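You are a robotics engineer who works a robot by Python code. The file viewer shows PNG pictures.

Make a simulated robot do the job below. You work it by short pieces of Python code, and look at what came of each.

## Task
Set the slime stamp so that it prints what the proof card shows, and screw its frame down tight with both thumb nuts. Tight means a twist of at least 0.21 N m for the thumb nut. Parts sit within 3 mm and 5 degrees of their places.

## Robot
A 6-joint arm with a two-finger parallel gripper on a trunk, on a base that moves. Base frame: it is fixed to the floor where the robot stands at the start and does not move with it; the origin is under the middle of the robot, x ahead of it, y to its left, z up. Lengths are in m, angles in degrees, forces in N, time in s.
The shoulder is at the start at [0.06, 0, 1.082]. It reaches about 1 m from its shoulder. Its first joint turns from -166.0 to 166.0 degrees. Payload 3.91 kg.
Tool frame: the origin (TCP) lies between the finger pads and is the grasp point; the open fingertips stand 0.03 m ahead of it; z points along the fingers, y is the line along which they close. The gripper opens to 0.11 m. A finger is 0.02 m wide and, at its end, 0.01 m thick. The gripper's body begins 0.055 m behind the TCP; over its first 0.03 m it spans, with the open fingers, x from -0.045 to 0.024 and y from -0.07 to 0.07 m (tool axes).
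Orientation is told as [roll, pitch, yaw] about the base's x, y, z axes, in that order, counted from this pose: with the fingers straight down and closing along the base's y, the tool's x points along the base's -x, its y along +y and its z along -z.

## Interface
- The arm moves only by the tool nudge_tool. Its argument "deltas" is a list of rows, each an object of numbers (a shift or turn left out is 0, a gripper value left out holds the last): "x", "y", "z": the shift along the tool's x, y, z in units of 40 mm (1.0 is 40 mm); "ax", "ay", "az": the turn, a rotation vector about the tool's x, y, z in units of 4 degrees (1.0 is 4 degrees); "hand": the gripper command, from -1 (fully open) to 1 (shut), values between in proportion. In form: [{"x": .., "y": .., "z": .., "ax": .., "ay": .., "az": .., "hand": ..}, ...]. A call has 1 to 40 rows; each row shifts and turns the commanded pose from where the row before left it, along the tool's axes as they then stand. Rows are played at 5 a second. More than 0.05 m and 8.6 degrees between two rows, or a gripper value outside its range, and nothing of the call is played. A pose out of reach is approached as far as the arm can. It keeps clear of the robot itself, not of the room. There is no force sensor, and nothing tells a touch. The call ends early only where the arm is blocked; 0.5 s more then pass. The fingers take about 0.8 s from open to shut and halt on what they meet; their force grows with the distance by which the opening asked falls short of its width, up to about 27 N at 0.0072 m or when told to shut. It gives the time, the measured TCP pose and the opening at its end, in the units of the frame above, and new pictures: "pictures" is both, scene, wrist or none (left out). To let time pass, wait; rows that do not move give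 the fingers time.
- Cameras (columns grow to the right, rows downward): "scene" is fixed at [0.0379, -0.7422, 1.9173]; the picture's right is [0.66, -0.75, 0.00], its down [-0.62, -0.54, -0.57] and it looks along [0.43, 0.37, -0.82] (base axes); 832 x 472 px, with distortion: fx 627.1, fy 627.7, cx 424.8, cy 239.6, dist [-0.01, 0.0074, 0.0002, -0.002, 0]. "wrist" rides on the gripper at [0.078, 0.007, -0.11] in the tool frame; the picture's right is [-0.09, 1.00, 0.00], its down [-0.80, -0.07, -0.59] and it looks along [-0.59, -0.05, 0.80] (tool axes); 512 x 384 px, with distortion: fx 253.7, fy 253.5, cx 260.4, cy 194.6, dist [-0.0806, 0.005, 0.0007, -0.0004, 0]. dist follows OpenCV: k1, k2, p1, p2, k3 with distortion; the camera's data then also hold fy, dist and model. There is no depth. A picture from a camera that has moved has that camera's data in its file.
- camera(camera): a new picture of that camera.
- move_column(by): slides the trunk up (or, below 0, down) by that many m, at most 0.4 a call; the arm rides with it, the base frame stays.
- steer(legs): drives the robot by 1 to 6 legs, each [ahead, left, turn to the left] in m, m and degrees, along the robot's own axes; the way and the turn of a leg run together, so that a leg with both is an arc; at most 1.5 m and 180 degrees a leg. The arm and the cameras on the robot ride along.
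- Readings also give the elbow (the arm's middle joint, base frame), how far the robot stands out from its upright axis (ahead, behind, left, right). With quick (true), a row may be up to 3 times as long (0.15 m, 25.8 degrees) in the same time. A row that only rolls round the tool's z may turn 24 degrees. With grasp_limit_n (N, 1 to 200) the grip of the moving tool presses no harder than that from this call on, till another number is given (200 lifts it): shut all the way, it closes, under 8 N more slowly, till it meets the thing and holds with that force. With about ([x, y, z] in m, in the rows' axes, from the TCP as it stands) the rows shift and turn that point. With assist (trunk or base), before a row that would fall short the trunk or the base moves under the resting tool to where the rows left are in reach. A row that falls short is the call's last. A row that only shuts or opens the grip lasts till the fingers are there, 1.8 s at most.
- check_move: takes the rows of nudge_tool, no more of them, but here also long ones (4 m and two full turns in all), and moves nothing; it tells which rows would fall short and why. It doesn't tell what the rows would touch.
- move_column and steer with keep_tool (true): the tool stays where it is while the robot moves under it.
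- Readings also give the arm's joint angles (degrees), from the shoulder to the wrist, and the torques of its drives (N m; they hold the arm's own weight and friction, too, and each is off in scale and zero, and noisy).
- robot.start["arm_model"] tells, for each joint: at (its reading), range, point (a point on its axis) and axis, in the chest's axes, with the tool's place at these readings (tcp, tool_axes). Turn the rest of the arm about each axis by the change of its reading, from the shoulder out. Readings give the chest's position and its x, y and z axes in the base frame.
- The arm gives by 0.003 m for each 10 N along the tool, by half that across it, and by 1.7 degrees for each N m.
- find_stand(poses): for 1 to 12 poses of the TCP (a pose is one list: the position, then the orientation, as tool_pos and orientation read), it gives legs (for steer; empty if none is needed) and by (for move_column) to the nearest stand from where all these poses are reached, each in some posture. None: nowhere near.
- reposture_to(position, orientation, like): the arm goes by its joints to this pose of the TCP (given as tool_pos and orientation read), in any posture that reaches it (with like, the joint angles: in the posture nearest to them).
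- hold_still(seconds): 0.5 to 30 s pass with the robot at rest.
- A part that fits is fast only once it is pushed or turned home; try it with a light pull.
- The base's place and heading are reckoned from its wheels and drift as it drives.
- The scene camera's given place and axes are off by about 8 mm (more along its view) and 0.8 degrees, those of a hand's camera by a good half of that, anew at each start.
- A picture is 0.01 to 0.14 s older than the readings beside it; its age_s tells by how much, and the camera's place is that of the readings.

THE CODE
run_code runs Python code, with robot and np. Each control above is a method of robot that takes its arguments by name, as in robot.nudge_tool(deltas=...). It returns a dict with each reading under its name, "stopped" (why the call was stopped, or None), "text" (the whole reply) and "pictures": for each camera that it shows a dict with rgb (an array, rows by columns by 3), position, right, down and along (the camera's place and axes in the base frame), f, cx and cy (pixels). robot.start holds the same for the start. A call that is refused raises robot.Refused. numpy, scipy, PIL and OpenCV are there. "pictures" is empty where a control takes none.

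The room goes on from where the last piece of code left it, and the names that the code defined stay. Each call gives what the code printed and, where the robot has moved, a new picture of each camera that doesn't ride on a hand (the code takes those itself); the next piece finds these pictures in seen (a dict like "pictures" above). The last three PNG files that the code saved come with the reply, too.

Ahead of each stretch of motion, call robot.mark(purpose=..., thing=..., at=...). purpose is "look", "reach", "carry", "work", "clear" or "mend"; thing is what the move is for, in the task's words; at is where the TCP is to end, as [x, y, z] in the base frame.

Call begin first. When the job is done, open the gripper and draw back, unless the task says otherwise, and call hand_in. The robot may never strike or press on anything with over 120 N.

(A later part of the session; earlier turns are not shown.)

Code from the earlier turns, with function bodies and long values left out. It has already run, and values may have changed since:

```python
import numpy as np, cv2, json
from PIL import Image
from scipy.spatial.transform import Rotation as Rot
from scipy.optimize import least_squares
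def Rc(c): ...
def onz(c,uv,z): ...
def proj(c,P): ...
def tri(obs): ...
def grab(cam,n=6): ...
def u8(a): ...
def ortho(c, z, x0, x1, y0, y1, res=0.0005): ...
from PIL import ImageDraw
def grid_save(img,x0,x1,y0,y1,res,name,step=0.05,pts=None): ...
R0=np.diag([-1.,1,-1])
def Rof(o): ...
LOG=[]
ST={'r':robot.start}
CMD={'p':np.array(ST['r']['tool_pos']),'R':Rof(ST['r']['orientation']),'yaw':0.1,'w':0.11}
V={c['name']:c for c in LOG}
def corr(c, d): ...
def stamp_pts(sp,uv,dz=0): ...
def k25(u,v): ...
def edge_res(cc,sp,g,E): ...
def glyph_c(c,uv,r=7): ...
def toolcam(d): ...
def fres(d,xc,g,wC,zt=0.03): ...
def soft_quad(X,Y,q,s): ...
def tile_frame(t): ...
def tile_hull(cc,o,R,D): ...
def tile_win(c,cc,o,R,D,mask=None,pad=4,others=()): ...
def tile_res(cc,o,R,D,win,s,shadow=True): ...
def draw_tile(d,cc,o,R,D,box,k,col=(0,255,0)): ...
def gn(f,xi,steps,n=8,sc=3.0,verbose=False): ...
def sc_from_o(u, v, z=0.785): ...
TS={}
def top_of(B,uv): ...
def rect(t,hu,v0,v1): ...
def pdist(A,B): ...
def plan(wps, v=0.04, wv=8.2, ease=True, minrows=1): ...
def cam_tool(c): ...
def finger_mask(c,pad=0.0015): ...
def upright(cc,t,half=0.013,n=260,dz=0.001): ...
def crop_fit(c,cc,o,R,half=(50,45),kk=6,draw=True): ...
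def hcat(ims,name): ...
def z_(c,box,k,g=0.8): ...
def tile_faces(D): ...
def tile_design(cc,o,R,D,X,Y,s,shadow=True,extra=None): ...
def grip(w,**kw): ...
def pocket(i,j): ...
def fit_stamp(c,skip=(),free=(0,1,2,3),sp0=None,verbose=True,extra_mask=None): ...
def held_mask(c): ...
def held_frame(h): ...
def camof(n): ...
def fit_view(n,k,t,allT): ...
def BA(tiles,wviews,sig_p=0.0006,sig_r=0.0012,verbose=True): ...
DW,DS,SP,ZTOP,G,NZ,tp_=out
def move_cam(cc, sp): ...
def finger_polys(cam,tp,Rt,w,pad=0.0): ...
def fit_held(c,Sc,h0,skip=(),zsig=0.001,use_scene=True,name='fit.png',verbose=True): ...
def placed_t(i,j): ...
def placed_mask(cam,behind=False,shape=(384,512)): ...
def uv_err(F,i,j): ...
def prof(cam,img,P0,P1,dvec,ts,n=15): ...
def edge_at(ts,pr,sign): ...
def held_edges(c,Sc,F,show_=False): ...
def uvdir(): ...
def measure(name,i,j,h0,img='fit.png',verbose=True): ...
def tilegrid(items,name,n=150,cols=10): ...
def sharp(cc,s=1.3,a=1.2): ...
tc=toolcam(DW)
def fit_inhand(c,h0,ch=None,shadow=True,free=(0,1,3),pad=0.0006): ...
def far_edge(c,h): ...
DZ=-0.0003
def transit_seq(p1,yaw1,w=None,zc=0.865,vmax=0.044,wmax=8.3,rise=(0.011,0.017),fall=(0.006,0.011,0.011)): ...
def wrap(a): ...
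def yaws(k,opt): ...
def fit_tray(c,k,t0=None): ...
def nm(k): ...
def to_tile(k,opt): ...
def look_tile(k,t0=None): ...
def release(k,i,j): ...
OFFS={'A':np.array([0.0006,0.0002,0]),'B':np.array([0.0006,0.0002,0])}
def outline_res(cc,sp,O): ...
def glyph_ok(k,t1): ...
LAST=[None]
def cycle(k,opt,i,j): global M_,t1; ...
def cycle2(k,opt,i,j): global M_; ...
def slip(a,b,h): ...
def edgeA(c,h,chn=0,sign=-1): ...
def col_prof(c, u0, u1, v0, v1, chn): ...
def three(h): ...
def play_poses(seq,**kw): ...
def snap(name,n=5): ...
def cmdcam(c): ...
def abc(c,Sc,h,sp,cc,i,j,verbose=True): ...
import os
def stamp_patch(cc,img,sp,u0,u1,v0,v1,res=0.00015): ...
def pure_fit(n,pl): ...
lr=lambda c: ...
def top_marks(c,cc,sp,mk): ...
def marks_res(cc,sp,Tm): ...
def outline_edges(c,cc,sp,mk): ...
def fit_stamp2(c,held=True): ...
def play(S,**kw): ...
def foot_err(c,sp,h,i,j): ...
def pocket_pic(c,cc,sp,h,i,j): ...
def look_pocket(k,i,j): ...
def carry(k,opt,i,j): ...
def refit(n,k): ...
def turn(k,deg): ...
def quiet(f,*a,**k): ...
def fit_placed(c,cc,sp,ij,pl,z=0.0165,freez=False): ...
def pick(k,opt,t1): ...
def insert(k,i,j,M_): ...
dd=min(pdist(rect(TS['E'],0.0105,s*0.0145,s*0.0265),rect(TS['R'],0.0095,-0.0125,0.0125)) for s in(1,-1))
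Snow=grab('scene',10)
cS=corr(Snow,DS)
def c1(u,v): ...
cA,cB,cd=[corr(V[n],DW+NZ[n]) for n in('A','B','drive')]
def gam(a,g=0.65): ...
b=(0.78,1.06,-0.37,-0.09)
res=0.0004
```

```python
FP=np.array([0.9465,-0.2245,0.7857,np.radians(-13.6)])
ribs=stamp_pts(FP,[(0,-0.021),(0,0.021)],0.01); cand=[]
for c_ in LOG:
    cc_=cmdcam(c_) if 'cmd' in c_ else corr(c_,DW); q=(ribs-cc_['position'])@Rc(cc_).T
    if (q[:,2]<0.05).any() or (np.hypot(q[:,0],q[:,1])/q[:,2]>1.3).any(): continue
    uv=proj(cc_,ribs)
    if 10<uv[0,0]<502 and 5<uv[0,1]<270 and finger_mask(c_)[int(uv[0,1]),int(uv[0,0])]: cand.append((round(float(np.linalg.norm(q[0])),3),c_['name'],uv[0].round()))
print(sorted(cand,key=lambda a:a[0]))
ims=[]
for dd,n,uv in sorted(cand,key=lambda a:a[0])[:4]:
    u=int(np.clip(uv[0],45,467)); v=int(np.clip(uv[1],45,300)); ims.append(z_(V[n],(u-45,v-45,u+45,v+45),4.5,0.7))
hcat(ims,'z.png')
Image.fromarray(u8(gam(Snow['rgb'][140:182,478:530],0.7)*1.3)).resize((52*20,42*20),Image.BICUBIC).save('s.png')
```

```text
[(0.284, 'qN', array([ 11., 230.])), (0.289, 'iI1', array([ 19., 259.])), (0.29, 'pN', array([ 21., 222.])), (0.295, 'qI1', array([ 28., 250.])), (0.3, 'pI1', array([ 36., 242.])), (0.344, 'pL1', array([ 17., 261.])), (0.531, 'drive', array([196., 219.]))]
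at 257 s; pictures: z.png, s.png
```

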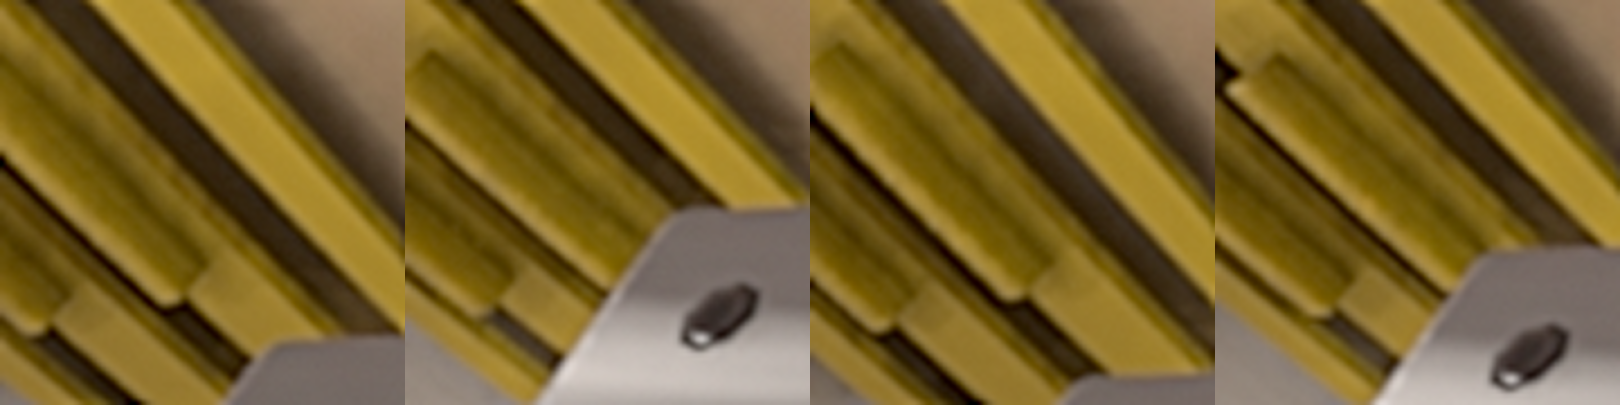

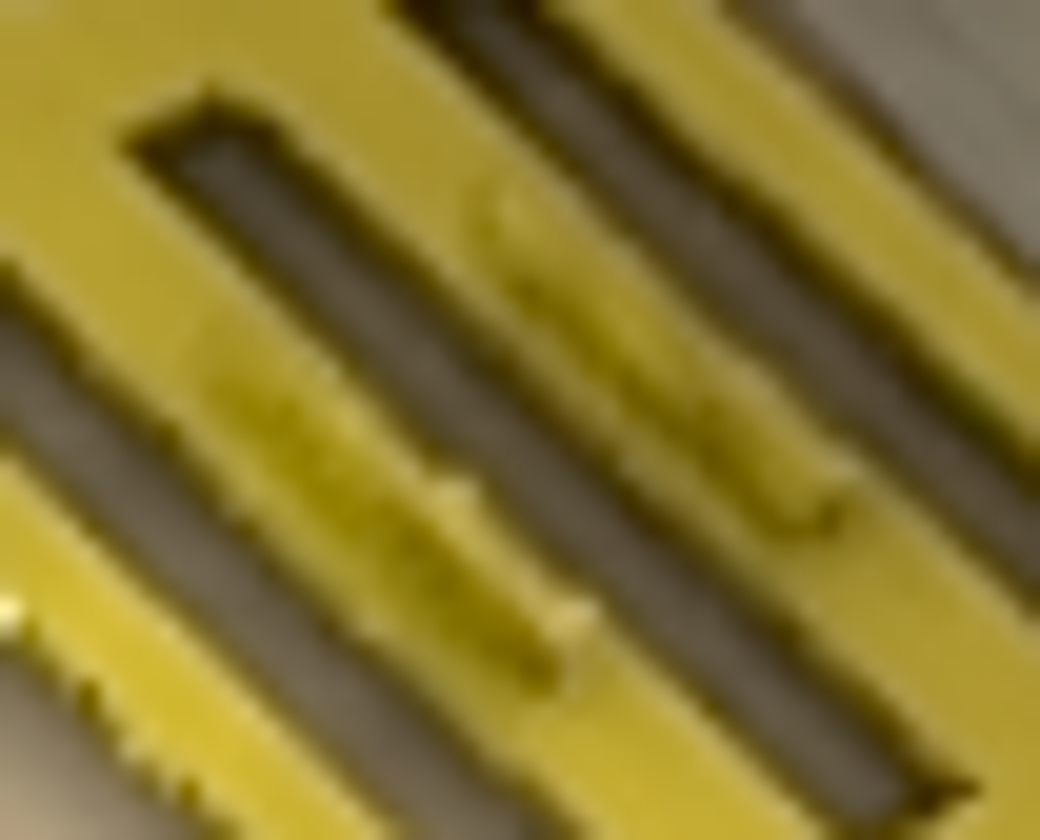

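```python
release(*LAST[0]); LAST[0]=None
Pr=stamp_pts(FP,[(0,-0.021)])[0]
robot.mark(purpose='reach',thing='frame',at=[float(Pr[0]),float(Pr[1]),0.819])
r=play(transit_seq([Pr[0],Pr[1],0.852],np.degrees(FP[3]),0.078,zc=0.872,fall=(0.010,)))
c=snap('hF',8); z_(c,(0,0,512,270),3,0.7).save('w.png')
Sc=grab('scene',8); cs_=corr(Sc,DS); cs_['rgb']=Sc['rgb']
Image.fromarray(u8(Sc['rgb'][170:265,365:470])).resize((105*8,95*8),Image.BICUBIC).save('s.png')
```

```text
grip t 257.6 pos [0.6532, -0.1166, 0.8212] w 0.0289
t 261.9 pos [0.9247, -0.2219, 0.8543] ori [-0.1, -0.1, -13.7] w 0.0778 err [-1.4 -2.3  2.3] rows 19
at 262 s; pictures: scene, w.png, s.png
```

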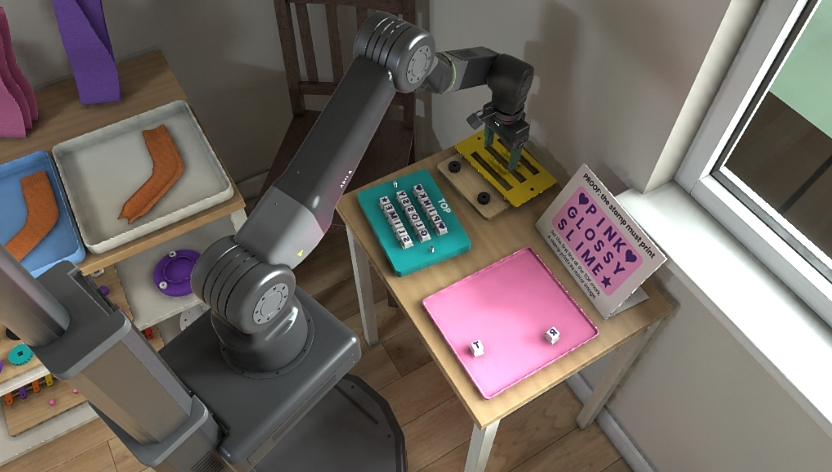

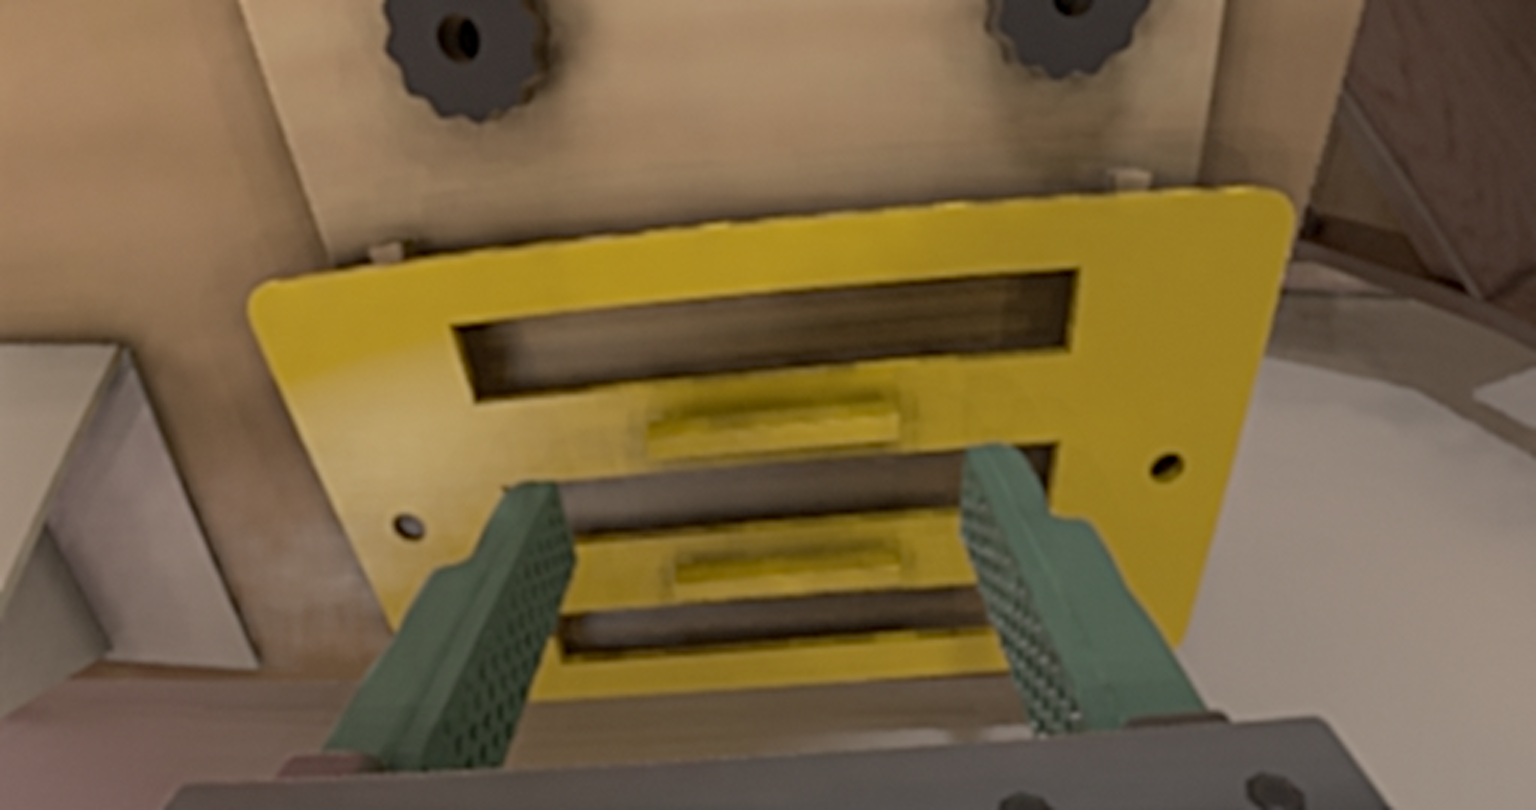

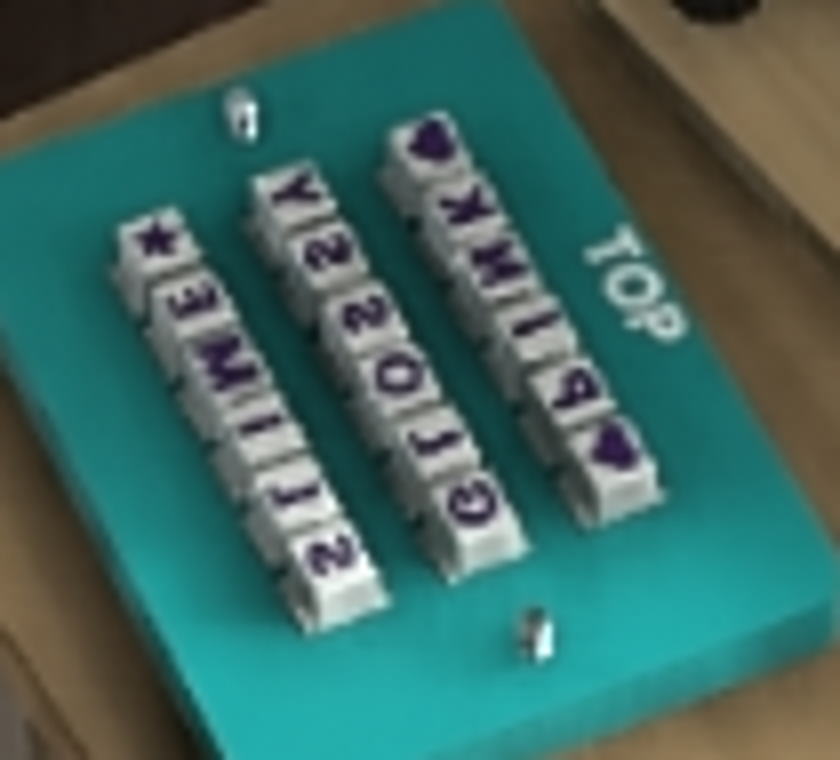

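```python
def plane_img(cc,sp,dz,u0,u1,v0,v1,res):
    us=np.arange(u0,u1,res); vs=np.arange(v1,v0,-res); UU,VV=np.meshgrid(us,vs)
    uv=proj(cc,stamp_pts(sp,np.c_[UU.ravel(),VV.ravel()],dz)).reshape(*UU.shape,2).astype(np.float32)
    return cv2.remap(cc['rgb'].astype(np.float32),uv[...,0],uv[...,1],cv2.INTER_CUBIC)
Image.fromarray(u8(plane_img(sharp(cs_,0.9,0.6),SP,0.0175,-0.1,0.1,-0.07,0.095,0.0003)[:,::-1])).save('proof.png')
def yel(c,g=2.2): a=(np.clip(c['rgb'],0,255)/255.)**g; return (a[...,0]+a[...,1])/2-a[...,2]
def frame_edges(c,cc,fp,FD,mk,rng=0.002,use_outline=True,g=2.2):
    # FD: half slot length, half slot width, half length, half width. Edges of the plate's top face that stand against the background
    im=yel(c,g); ts=np.linspace(-rng,rng,41); out=[]; th=fp[3]; U_,V_=np.array([np.sin(th),-np.cos(th),0]),np.array([np.cos(th),np.sin(th),0])
    cu=(cc['position']-fp[:3])@U_; cv_=(cc['position']-fp[:3])@V_; L=[]
    for i in range(3):
        v0=(1-i)*0.042
        for s in(1,-1):
            for u in np.arange(-0.06,0.061,0.015): L.append((1,0,-s,u,v0+s*FD[1],i,s))
            L.append((0,-s,0,s*FD[0],v0,i,s))
    if use_outline:
        for s in(1,-1):
            for u in np.arange(-0.1,0.101,0.02): L.append((3,0,s,u,s*FD[3],0,s))
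            for v in np.arange(-0.045,0.046,0.015): L.append((2,s,0,s*FD[2],v,0,s))
    for kind,nu,nv,u,v,i,s in L:
        wall=(cu-u)*nu+(cv_-v)*nv>0   # the plate's side wall faces the camera here
        e=np.array([abs(nv),abs(nu)])*0.005; dv=nu*U_+nv*V_; A_,B_=stamp_pts(fp,[np.array([u,v])-e,np.array([u,v])+e])
        pts=np.array([A_+dv*rng,B_+dv*rng,A_-dv*rng,B_-dv*rng]); q=(pts-cc['position'])@Rc(cc).T
        if (np.hypot(q[:,0],q[:,1])>1.3*q[:,2]).any(): continue
        uv=np.round(proj(cc,pts)).astype(int)
        if uv.min()<4 or uv[:,0].max()>mk.shape[1]-5 or uv[:,1].max()>mk.shape[0]-5 or not mk[uv[:,1],uv[:,0]].all(): continue
        pr=prof(cc,im,A_,B_,dv,ts)
        if pr[0]-pr[-1]<0.25*pr[0]: continue
        px=proj(cc,(A_+B_)/2+dv*edge_at(ts,pr,-1))[0]; out.append((kind,nu,nv,i,s,wall,u,*px))
    return np.array(out,float).reshape(-1,9)
def frame_res(cc,fp,FD,E):
    P=onz(cc,E[:,7:],fp[2])-fp[:3]; th=fp[3]; u=P@[np.sin(th),-np.cos(th),0]; v=P@[np.cos(th),np.sin(th),0]; k=E[:,0].astype(int)
    nom=np.array(FD)[k]*E[:,4]+np.where(k==1,(1-E[:,3])*0.042,0)
    return np.where(E[:,1]!=0,(u-nom)*E[:,1],(v-nom)*E[:,2])
c=V['hF']; cc=cmdcam(c); mk=finger_mask(c,0.002); FD=np.array([0.0708,0.0095,0.115,0.067]); fp=FP.copy()
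for rng in(0.004,0.003,0.002):
    E=frame_edges(c,cc,fp,FD,mk,rng); E=E[~((E[:,0]==1)&(np.abs(E[:,6])<0.04)&(E[:,4]==-1)&(E[:,3]<2))]
    r_=least_squares(lambda x:frame_res(cc,x[:4],x[4:],E)/0.0003,np.r_[fp,FD],x_scale=0.001,loss='soft_l1'); fp,FD=r_.x[:4],r_.x[4:]
print(len(E),fp.round(4),np.degrees(fp[3]),(FD*2000).round(2),r_.fun.std()*0.3,'read-cmd',((c['tp']-CMD['p'])*1000).round(1))
for kd in range(4):
    for wl in(0,1): m=(E[:,0]==kd)&(E[:,5]==wl); print(kd,wl,m.sum(),(r_.fun[m]*0.3).mean().round(2) if m.any() else '',end=' | ')
res=0.00016; im=Image.fromarray(u8(gam(plane_img(sharp(cc),fp,0,-0.12,0.12,-0.072,0.072,res)))); d=ImageDraw.Draw(im)
for u in np.arange(-0.11,0.111,0.01): d.line([((u+0.12)/res,0),((u+0.12)/res,10)],fill=(255,0,0)); d.text(((u+0.12)/res-8,12),'%d'%round(u*1000),fill=(255,0,0))
for v in np.arange(-0.07,0.071,0.01): d.line([(0,(0.072-v)/res),(10,(0.072-v)/res)],fill=(255,0,0)); d.text((12,(0.072-v)/res-5),'%d'%round(v*1000),fill=(255,0,0))
im.save('o.png'); th=fp[3]; print('camera u,v,h',np.array([[np.sin(th),-np.cos(th),0],[np.cos(th),np.sin(th),0],[0,0,1]])@(cc['position']-fp[:3]))
```

```text
62 [ 0.9454 -0.2216  0.7845 -0.2349] -13.458660151050292 [141.35  19.32 234.65 131.55] 0.27806323010490286 read-cmd [ 0.4 -2.3  1.9]
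0 0 0  | 0 1 2 -0.0 | 1 0 11 -0.03 | 1 1 23 0.05 | 2 0 9 0.01 | 2 1 0  | 3 0 6 -0.01 | 3 1 11 0.01 | camera u,v,h [-0.00715734 -0.09558774  0.17078625]
at 262 s; pictures: proof.png, o.png
```

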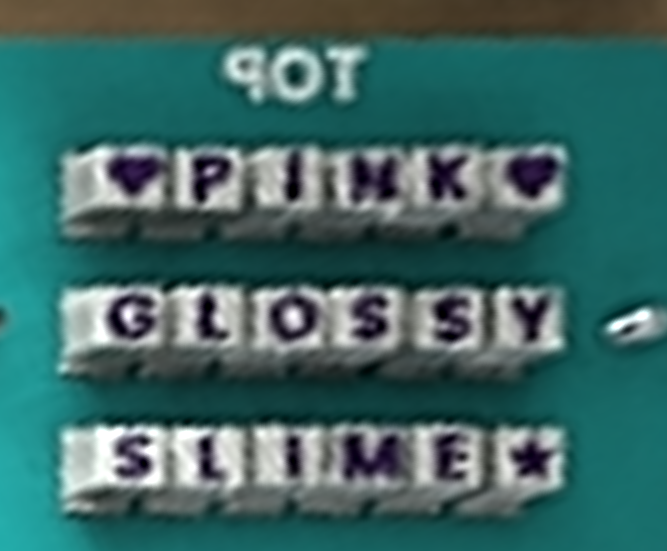

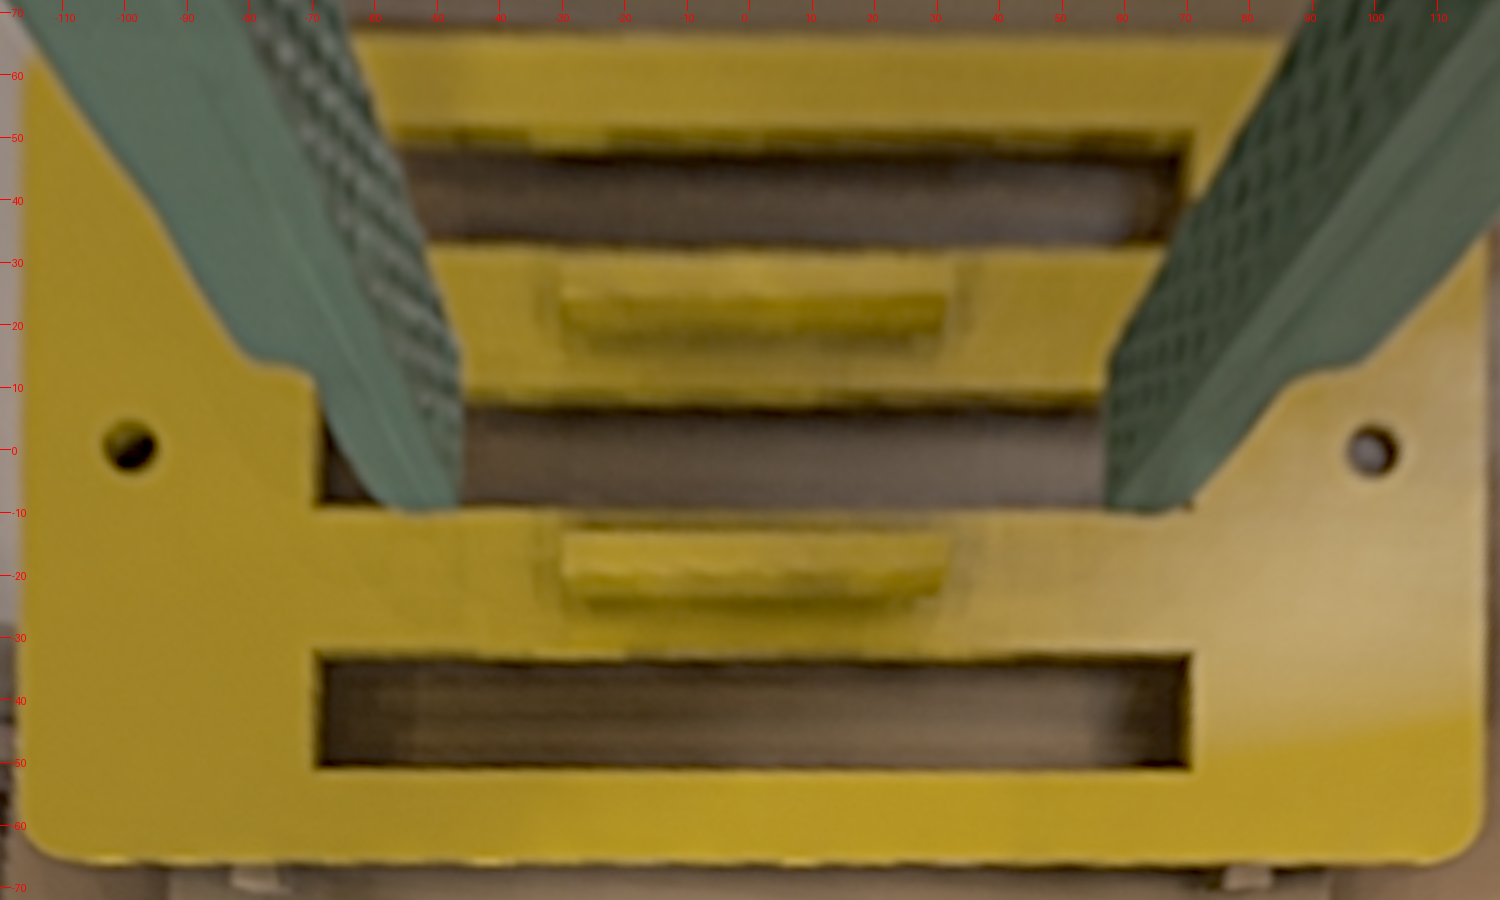

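```python
r_=least_squares(lambda x:frame_res(cc,[x[0],x[1],0.7836,x[2]],x[3:],E)/0.0003,np.r_[fp[[0,1,3]],FD],x_scale=0.001,loss='soft_l1'); fp=np.r_[r_.x[:2],0.7836,r_.x[2]]; FD=r_.x[3:]
print(fp,np.degrees(fp[3]),FD*2000)
Pr=stamp_pts(fp,[(0.0003,-0.021)])[0]; yw=np.degrees(fp[3]); p0=CMD['p'].copy(); ZF=0.8160
robot.mark(purpose='reach',thing='frame',at=[float(Pr[0]),float(Pr[1]),ZF])
r=play(np.array([[*(p0[:2]+(Pr[:2]-p0[:2])*s),z,yw,0.078] for s,z in[(0.7,0.846),(1,0.836),(1,0.826),(1,0.819),(1,ZF)]])); print(r['joint torques'])
c=snap('gF0'); cc=cmdcam(c); mk=finger_mask(c,0.002); f2=fp.copy()
def fit_frame(c,cc,f0,mk,rngs=(0.003,0.002),ribs=True):
    f=f0.copy()
    for rng in rngs:
        E=frame_edges(c,cc,f,FD,mk,rng); E=E[~((E[:,0]==1)&(np.abs(E[:,6])<0.04)&(E[:,4]==-1)&(E[:,3]<2))]
        r_=least_squares(lambda x:frame_res(cc,x,FD,E)/0.0003,f,x_scale=0.001,loss='soft_l1'); f=r_.x
    print('frame fit',len(E),'rms',(r_.fun.std()*0.3).round(2)); return f
f2=fit_frame(c,cc,fp,mk); print(((f2-fp)*[1000,1000,1000,57.3]).round(2))
d=CMD['R'].T@(stamp_pts(f2,[(0.0003,-0.021)])[0]-CMD['p']-[0,0,DZ]); print('rib foot in tool frame',(d*1000).round(2))
if abs(d[0])<0.0015 and abs(d[1])<0.002 and 0.0295<d[2]<0.0335:
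    r=grip(0.0); print(r['joint torques']); c=snap('gF1'); z_(c,(0,0,512,270),3,0.7).save('w.png')
```

```text
[ 0.9458097  -0.22174215  0.7836     -0.23463836] -13.443787978099929 [142.05380463  19.62809078 235.81592078 132.16527591]
t 263.3 pos [0.9255, -0.2183, 0.8171] ori [-0.1, 0.0, -13.7] w 0.0778 err [ 0.2 -1.1  1.1] rows 5
[-0.02, -29.89, 0.32, -6.15, -0.94, -0.18, -0.01]
frame fit 44 rms 0.46
[ 0.26 -0.67  0.77  0.26]
rib foot in tool frame [-0.41 -0.69 31.33]
grip t 264.5 pos [0.9251, -0.2189, 0.8156] w 0.0594
[0.25, -29.25, 0.34, -5.8, -0.92, -0.17, -0.04]
at 265 s; pictures: scene, w.png
```

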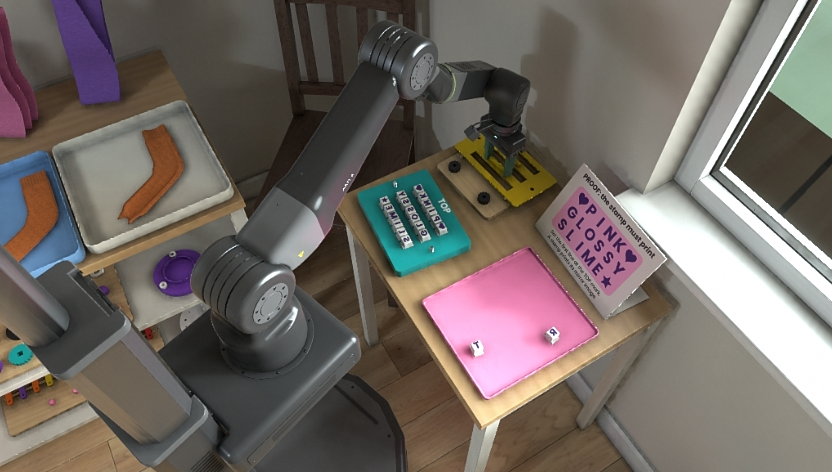

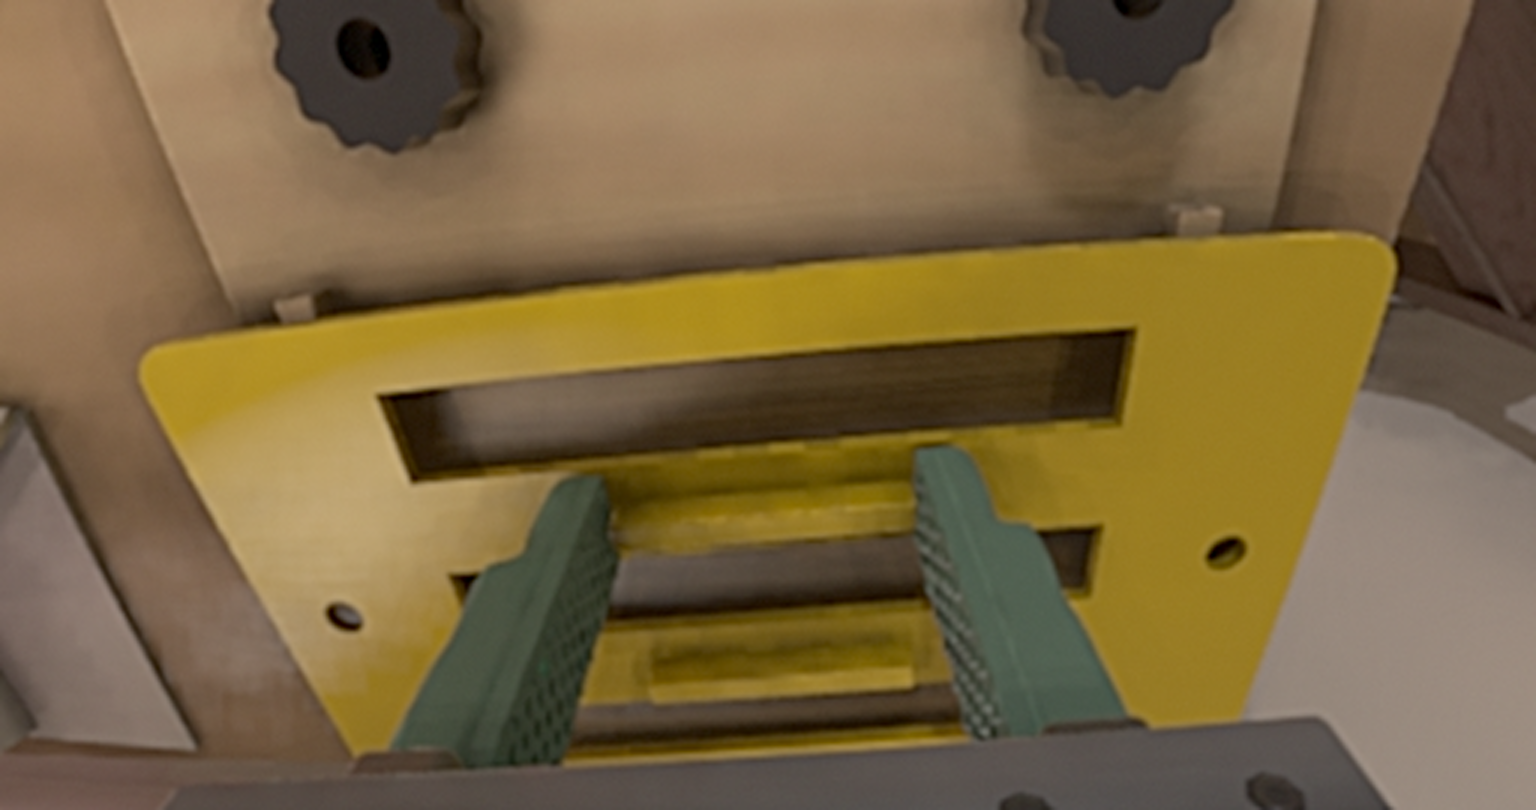

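```python
def cam_in(cc,o,R):
    # the camera expressed in a frame with origin o and axes R (columns: 'up', left, normal), so that the plane tools apply with fp=[0,0,0,0]
    q=dict(cc); q['position']=R.T@(cc['position']-o); q['right'],q['down'],q['along']=Rc(cc)@R; return q
Z4=np.zeros(4)
def fit_frame6(c,cc,o,R,mk,rngs=(0.003,0.002),g=2.2,sig_t=0.05,verbose=True):
    for rng in rngs:
        E=frame_edges(c,cam_in(cc,o,R),Z4,FD,mk,rng,g=g); E=E[~((E[:,0]==1)&(np.abs(E[:,6])<0.04)&(E[:,4]==-1)&(E[:,3]<2))]
        sg=np.where(E[:,5]>0,0.0006,0.00025)
        r_=least_squares(lambda x:np.r_[frame_res(cam_in(cc,o+R@x[:3],R@Rot.from_rotvec(x[3:]).as_matrix()),Z4,FD,E)/sg,x[3:5]/sig_t],np.zeros(6),x_scale=0.001,loss='soft_l1')
        o=o+R@r_.x[:3]; R=R@Rot.from_rotvec(r_.x[3:]).as_matrix()
    if verbose: print('frame fit',len(E),'rms',((r_.fun[:-2]*sg).std()*1000).round(2),'sd',(np.sqrt(np.diag(np.linalg.inv(r_.jac.T@r_.jac)))*1000).round(1))
    return o,R
def held_frame6(c,oT,RT,**k):
    q=dict(tc); q['rgb']=c['rgb']; o,R=fit_frame6(c,q,oT,RT,finger_mask(c,0.002),**k)
    print('  frame centre in tool',(o*1000).round(2),'lean about u, v; turn',np.degrees(Rot.from_matrix(R0.T@R).as_rotvec())[[1,0,2]].round(2)); return o,R
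oT,RT=held_frame6(V['gF1'],np.array([-0.0214,0,0.0313]),R0.copy())
q0=np.array(ST['r']['joint torques'])
Pst=SP[:3]
robot.mark(purpose='carry',thing='frame',at=[0.6575,-0.1576,0.824])
p0=CMD['p'].copy(); r=play(np.array([[p0[0],p0[1],p0[2]+z,CMD['yaw'],0] for z in(0.003,0.009,0.016)])); print(np.array(r['joint torques'])-q0)
c=snap('lF'); oT2,RT2=held_frame6(c,oT,RT,rngs=(0.005,0.003,0.002)); z_(c,(0,0,512,270),2.2,0.7).save('w.png')
```

```text
frame fit 42 rms 0.43 sd [0.1 0.5 0.1 5.4 3.8 2. ]
  frame centre in tool [-21.39   0.39  31.31] lean about u, v; turn [-0.27  0.26  0.17]
t 265.5 pos [0.925, -0.2202, 0.8341] ori [-0.1, 0.0, -13.7] w 0.0594 err [-0.3 -3.   2.1] rows 3
[ 0.01 -0.7  -0.1  -1.24 -0.1   0.13 -0.04]
frame fit 40 rms 0.33 sd [0.1 0.5 0.1 5.3 3.8 2. ]
  frame centre in tool [-21.34   0.26  31.28] lean about u, v; turn [-0.26  0.34  0.15]
at 266 s; pictures: scene, w.png
```

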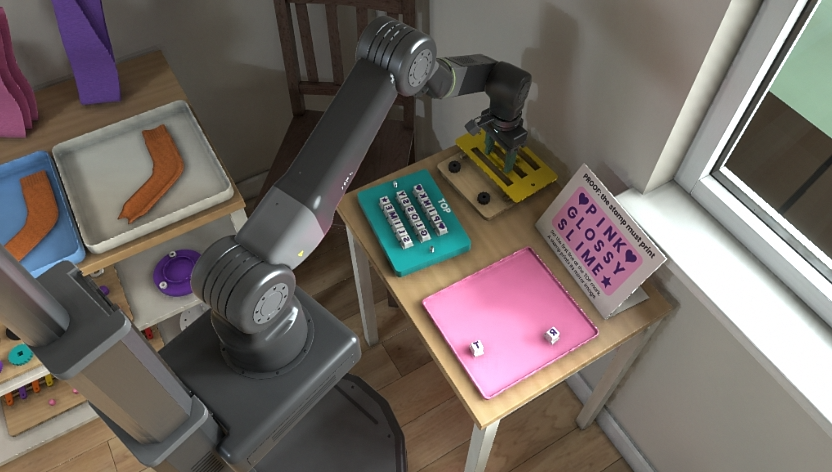

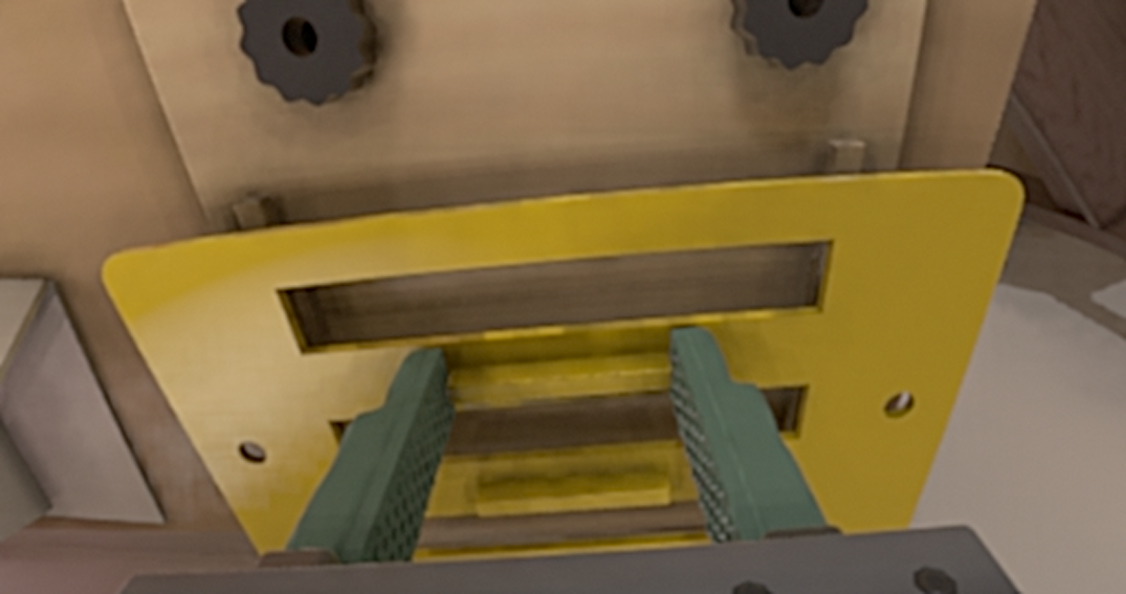

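```python
yw=np.degrees(SP[3])-0.1; Rt=Rof([0,0,yw]); p=SP[:3]+[0.0006,-0.0007,0]-Rt@np.array([oT2[0],oT2[1],0]); p[2]=SP[2]+0.022+0.005+oT2[2]-DZ
robot.mark(purpose='carry',thing='frame',at=[float(p[0]),float(p[1]),float(p[2]-0.022)])
r=play(transit_seq(p,yw,zc=0.862,vmax=0.036,rise=(0.011,),fall=(0.004,0.007)))
c=snap('pF',8); oT3,RT3=held_frame6(c,oT2,RT2); z_(c,(0,0,512,270),3,0.7).save('w.png')
Sc=grab('scene',8); Image.fromarray(u8(Sc['rgb'][155:285,345:480])).resize((135*7,130*7),Image.BICUBIC).save('s.png')
```

```text
t 269.0 pos [0.6568, -0.1586, 0.8461] ori [-0.3, 0.1, -24.6] w 0.0594 err [-0.9 -0.2  0.7] rows 14
frame fit 42 rms 0.34 sd [0.1 0.5 0.1 5.5 3.7 2. ]
  frame centre in tool [-21.42   0.13  31.44] lean about u, v; turn [-0.17  0.28  0.13]
at 269 s; pictures: scene, w.png, s.png
```

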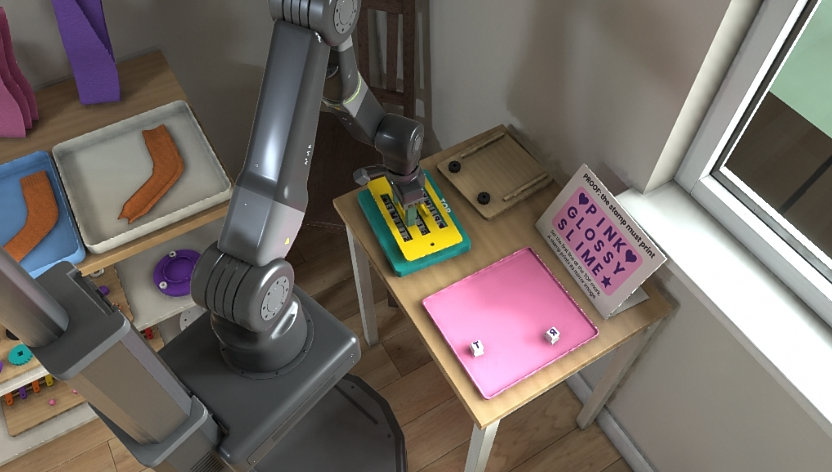

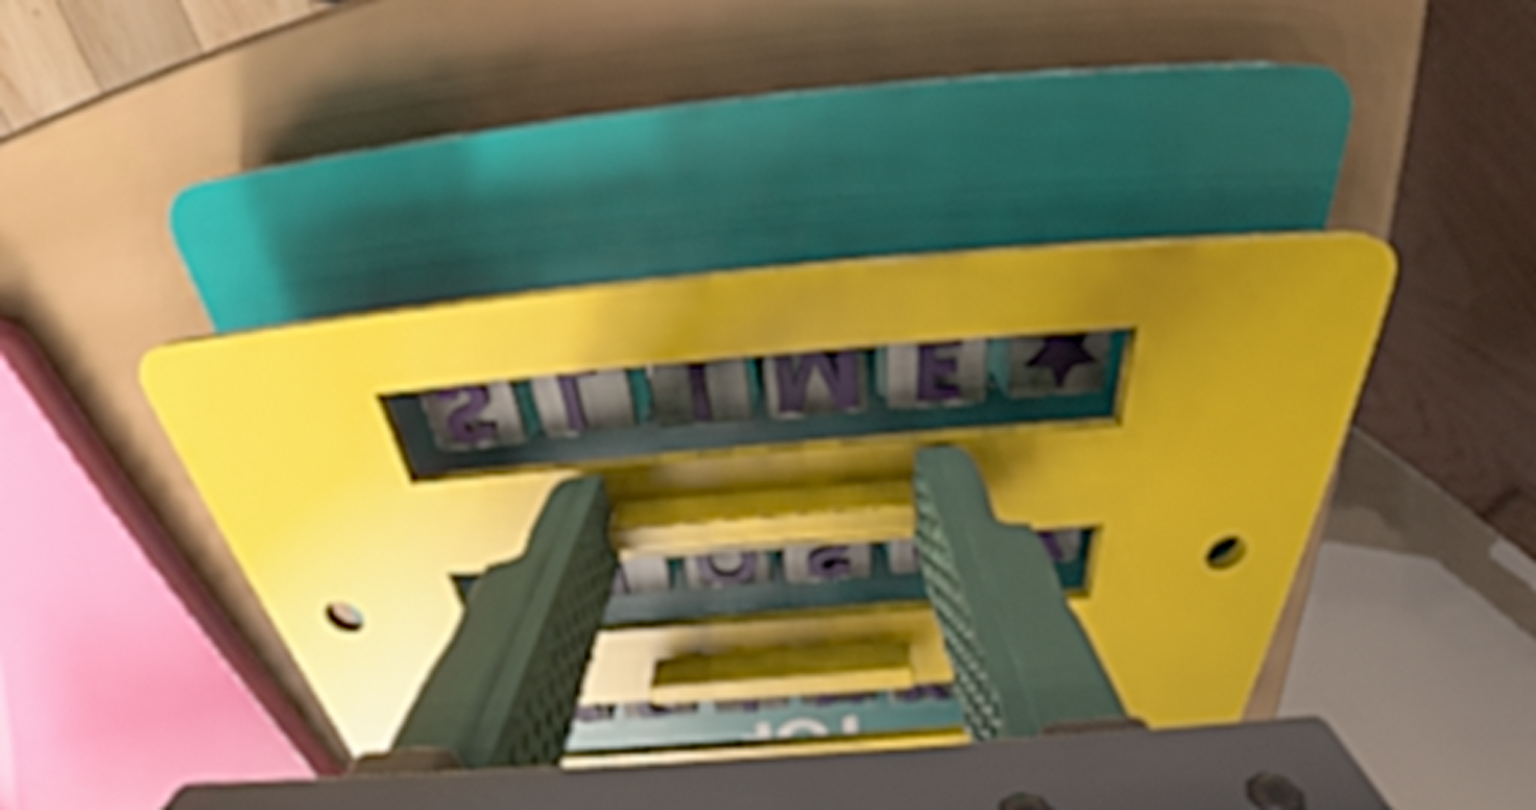

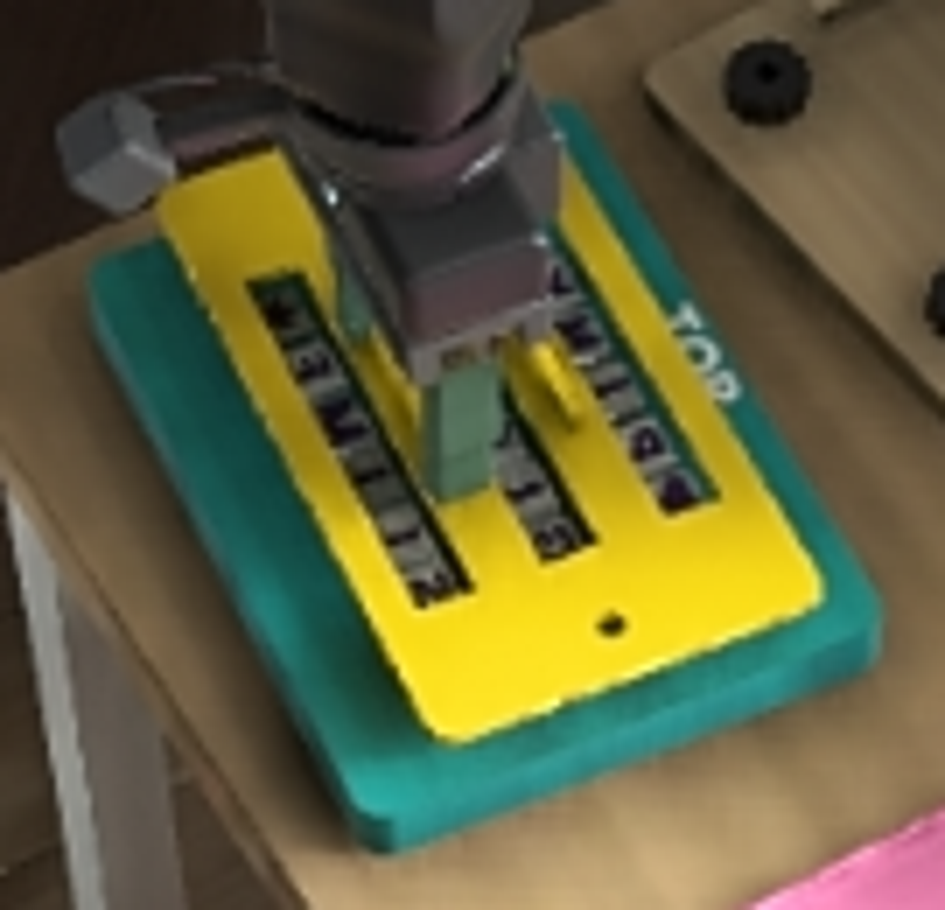

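```python
def frame_vs_stamp(c,Sc,oT,RT):
    cc=cmdcam(c); U,Vv=uvdir(); a=(np.clip(c['rgb'],0,255)/255.)**2.2; im=a[...,1]-a[...,0]; sp=SP.copy(); sp[:3]+=[0.0006,-0.0007,-0.0004]
    ts=np.linspace(-0.004,0.004,41)
    for it in range(2):
        O=[]
        for s in(1,-1):
            for v in(-0.077,-0.072):
                A_,B_=stamp_pts(sp,[(s*0.12,v-0.002),(s*0.12,v+0.002)]); O.append((s,0,*proj(cc,(A_+B_)/2+s*U*edge_at(ts,prof(cc,im,A_,B_,s*U,ts),-1))[0]))
        for u in np.arange(-0.1,0.101,0.02):
            A_,B_=stamp_pts(sp,[(u-0.005,-0.09),(u+0.005,-0.09)]); O.append((0,-1,*proj(cc,(A_+B_)/2-Vv*edge_at(ts,prof(cc,im,A_,B_,-Vv,ts),-1))[0]))
        O=np.array(O); r_=least_squares(lambda x:outline_res(cc,x,O)/0.0003,sp,x_scale=0.001,loss='soft_l1'); sp=r_.x
    o=CMD['p']+[0,0,DZ]+CMD['R']@oT; R=CMD['R']@RT; d=o-sp[:3]
    print('wrist: stamp vs SP',((sp-SP)*[1000,1000,1000,57.3]).round(2),'rms',(r_.fun.std()*0.3).round(2),'| frame u,v,h(bottom)',np.round([d@U*1000,d@Vv*1000,d[2]*1000-5],2),'turn',round(np.degrees(np.arctan2(R[1,0],R[0,0])-sp[3]),2))
    # far top edges of the near row of tiles, seen through the slot
    e=[]; imr=a[...,0]; ts2=np.linspace(-0.003,0.003,41)
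    for j in range(6):
        A_,B_=stamp_pts(sp,[((j-2.5)*0.024-0.008,-0.0335),((j-2.5)*0.024+0.008,-0.0335)],0.0165); e.append(edge_at(ts2,prof(cc,imr,A_,B_,Vv,ts2),-1))
    print('  tile edges off in v',(np.array(e)*1000).round(2))
    cs=corr(Sc,DS); ms=np.ones((472,832),np.uint8); Rt=CMD['R']; tp=CMD['p']
    for sg,pl in finger_polys(cs,tp,Rt,c['w'],0.002): cv2.fillConvexPoly(ms,pl,0)
    ms=cv2.erode(ms,np.ones((5,5),np.uint8)); pts=np.array([[x,y,z] for x in(-.05,.05) for y in(-.05,.05) for z in(-0.1,-0.35)]); cv2.fillConvexPoly(ms,cv2.convexHull(np.round(proj(cs,tp+pts@Rt.T)).astype(np.int32)),0)
    f=np.r_[SP[:3]+d,SP[3]]
    for rng in(0.005,0.004):
        E=frame_edges(Sc,cs,f,FD,ms,rng,g=1.6); E=E[E[:,5]==0]
        r_=least_squares(lambda x:frame_res(cs,np.r_[x[0],x[1],f[2],x[2]],FD,E)/0.0004,f[[0,1,3]],x_scale=0.001,loss='soft_l1'); f[[0,1,3]]=r_.x
    ds=f[:3]-SP[:3]; print('scene:',len(E),'edges rms',(r_.fun.std()*0.4).round(2),'frame u,v',np.round([ds@U*1000,ds@Vv*1000],2),'turn',np.degrees(f[3]-SP[3]).round(2))
    return d,ds
d,ds=frame_vs_stamp(c,Sc,oT3,RT3)
```

```text
wrist: stamp vs SP [ 0.4   1.47 -0.81  0.39] rms 0.08 | frame u,v,h(bottom) [ 2.02  1.15 22.65] turn -0.35
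  tile edges off in v [ 0.4   0.99  0.84 -2.41 -2.71  0.39]
scene: 20 edges rms 0.15 frame u,v [1.16 1.09] turn -0.26
at 269 s; pictures: none, as the robot has not moved
```

```python
def slot_view(c,oT,RT,hb,name='o.png'):
    # picture rectified at the height of the tile tops, in the frame's own axes, with the slot outlines dropped straight down
    q=dict(sharp(c)); q.update({k:tc[k] for k in('position','right','down','along')}); cf=cam_in(q,oT,RT); dz=-(hb+0.005)+0.0165; res=0.00011
    im=Image.fromarray(u8(gam(plane_img(cf,Z4,dz,-0.08,0.08,-0.058,0.016,res),0.55))); dr=ImageDraw.Draw(im); px=lambda u,v:((u+0.08)/res,(0.016-v)/res)
    for v0 in(0,-0.042):
        dr.line([px(a*FD[0],v0+b*FD[1]) for a,b in((-1,-1),(1,-1),(1,1),(-1,1),(-1,-1))],fill=(255,0,0))
        for j in range(6): dr.line([px((j-2.5)*0.024+a*0.0095,v0+b*0.0085) for a,b in((-1,-1),(1,-1),(1,1),(-1,1),(-1,-1))],fill=(0,255,0))
    im.save(name)
    a=(np.clip(c['rgb'][...,0],0,255)/255.)**2.2; ts=np.linspace(-0.0035,0.0035,57); e=[]
    for j in range(6):
        s=1 if j>=3 else -1; u=(j-2.5)*0.024+s*0.0095; A_,B_=stamp_pts(Z4,[(u,-0.041),(u,-0.036)],dz)
        e.append(s*edge_at(ts,prof(cf,a,A_,B_,np.array([0,-s,0.]),ts),-1))
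    print('tiles off in u (frame axes)',(np.array(e)*1000).round(2))
slot_view(c,oT3,RT3,d[2]-0.005)
```

```text
tiles off in u (frame axes) [ 2.48 -0.79 -1.07 -1.35 -1.41 -1.35]
at 269 s; pictures: o.png
```

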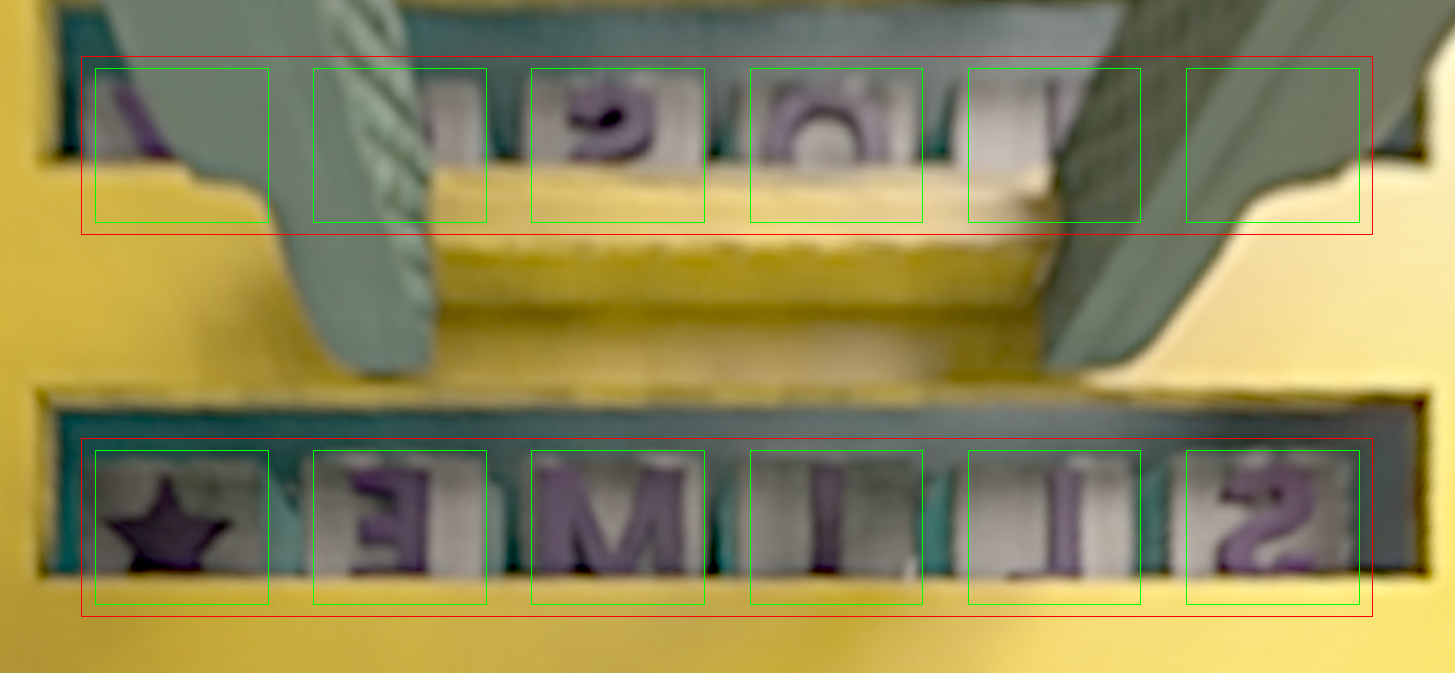

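```python
U,Vv=uvdir(); p=CMD['p']-0.0009*U-0.0007*Vv; yw=CMD['yaw']+0.3; z0=CMD['p'][2]
r=play(np.array([[p[0],p[1],z0-dz,yw,0] for dz in(0.002,0.0042)])); print(r['joint torques'])
c=snap('qF',8); oT4,RT4=held_frame6(c,oT3,RT3); Sc=grab('scene',8); d,ds=frame_vs_stamp(c,Sc,oT4,RT4); slot_view(c,oT4,RT4,d[2]-0.005)
```

```text
t 269.7 pos [0.6564, -0.1586, 0.842] ori [-0.3, 0.0, -24.5] w 0.0594 err [-1.  -1.3  0.8] rows 2
[0.42, -20.71, 0.29, -1.92, -0.52, -0.19, -0.09]
frame fit 42 rms 0.3 sd [0.1 0.5 0.1 5.3 3.7 2. ]
  frame centre in tool [-21.44   0.18  31.43] lean about u, v; turn [-0.18  0.24  0.11]
wrist: stamp vs SP [-0.12  1.61 -1.    0.69] rms 0.09 | frame u,v,h(bottom) [ 0.87  1.01 18.65] turn -0.38
  tile edges off in v [ 0.39  0.7   0.73  0.53 -0.08  0.29]
scene: 20 edges rms 0.16 frame u,v [-0.14  0.84] turn -0.21
tiles off in u (frame axes) [ 0.07  0.34 -0.07 -0.19 -0.28 -0.32]
at 270 s; pictures: scene, o.png
```

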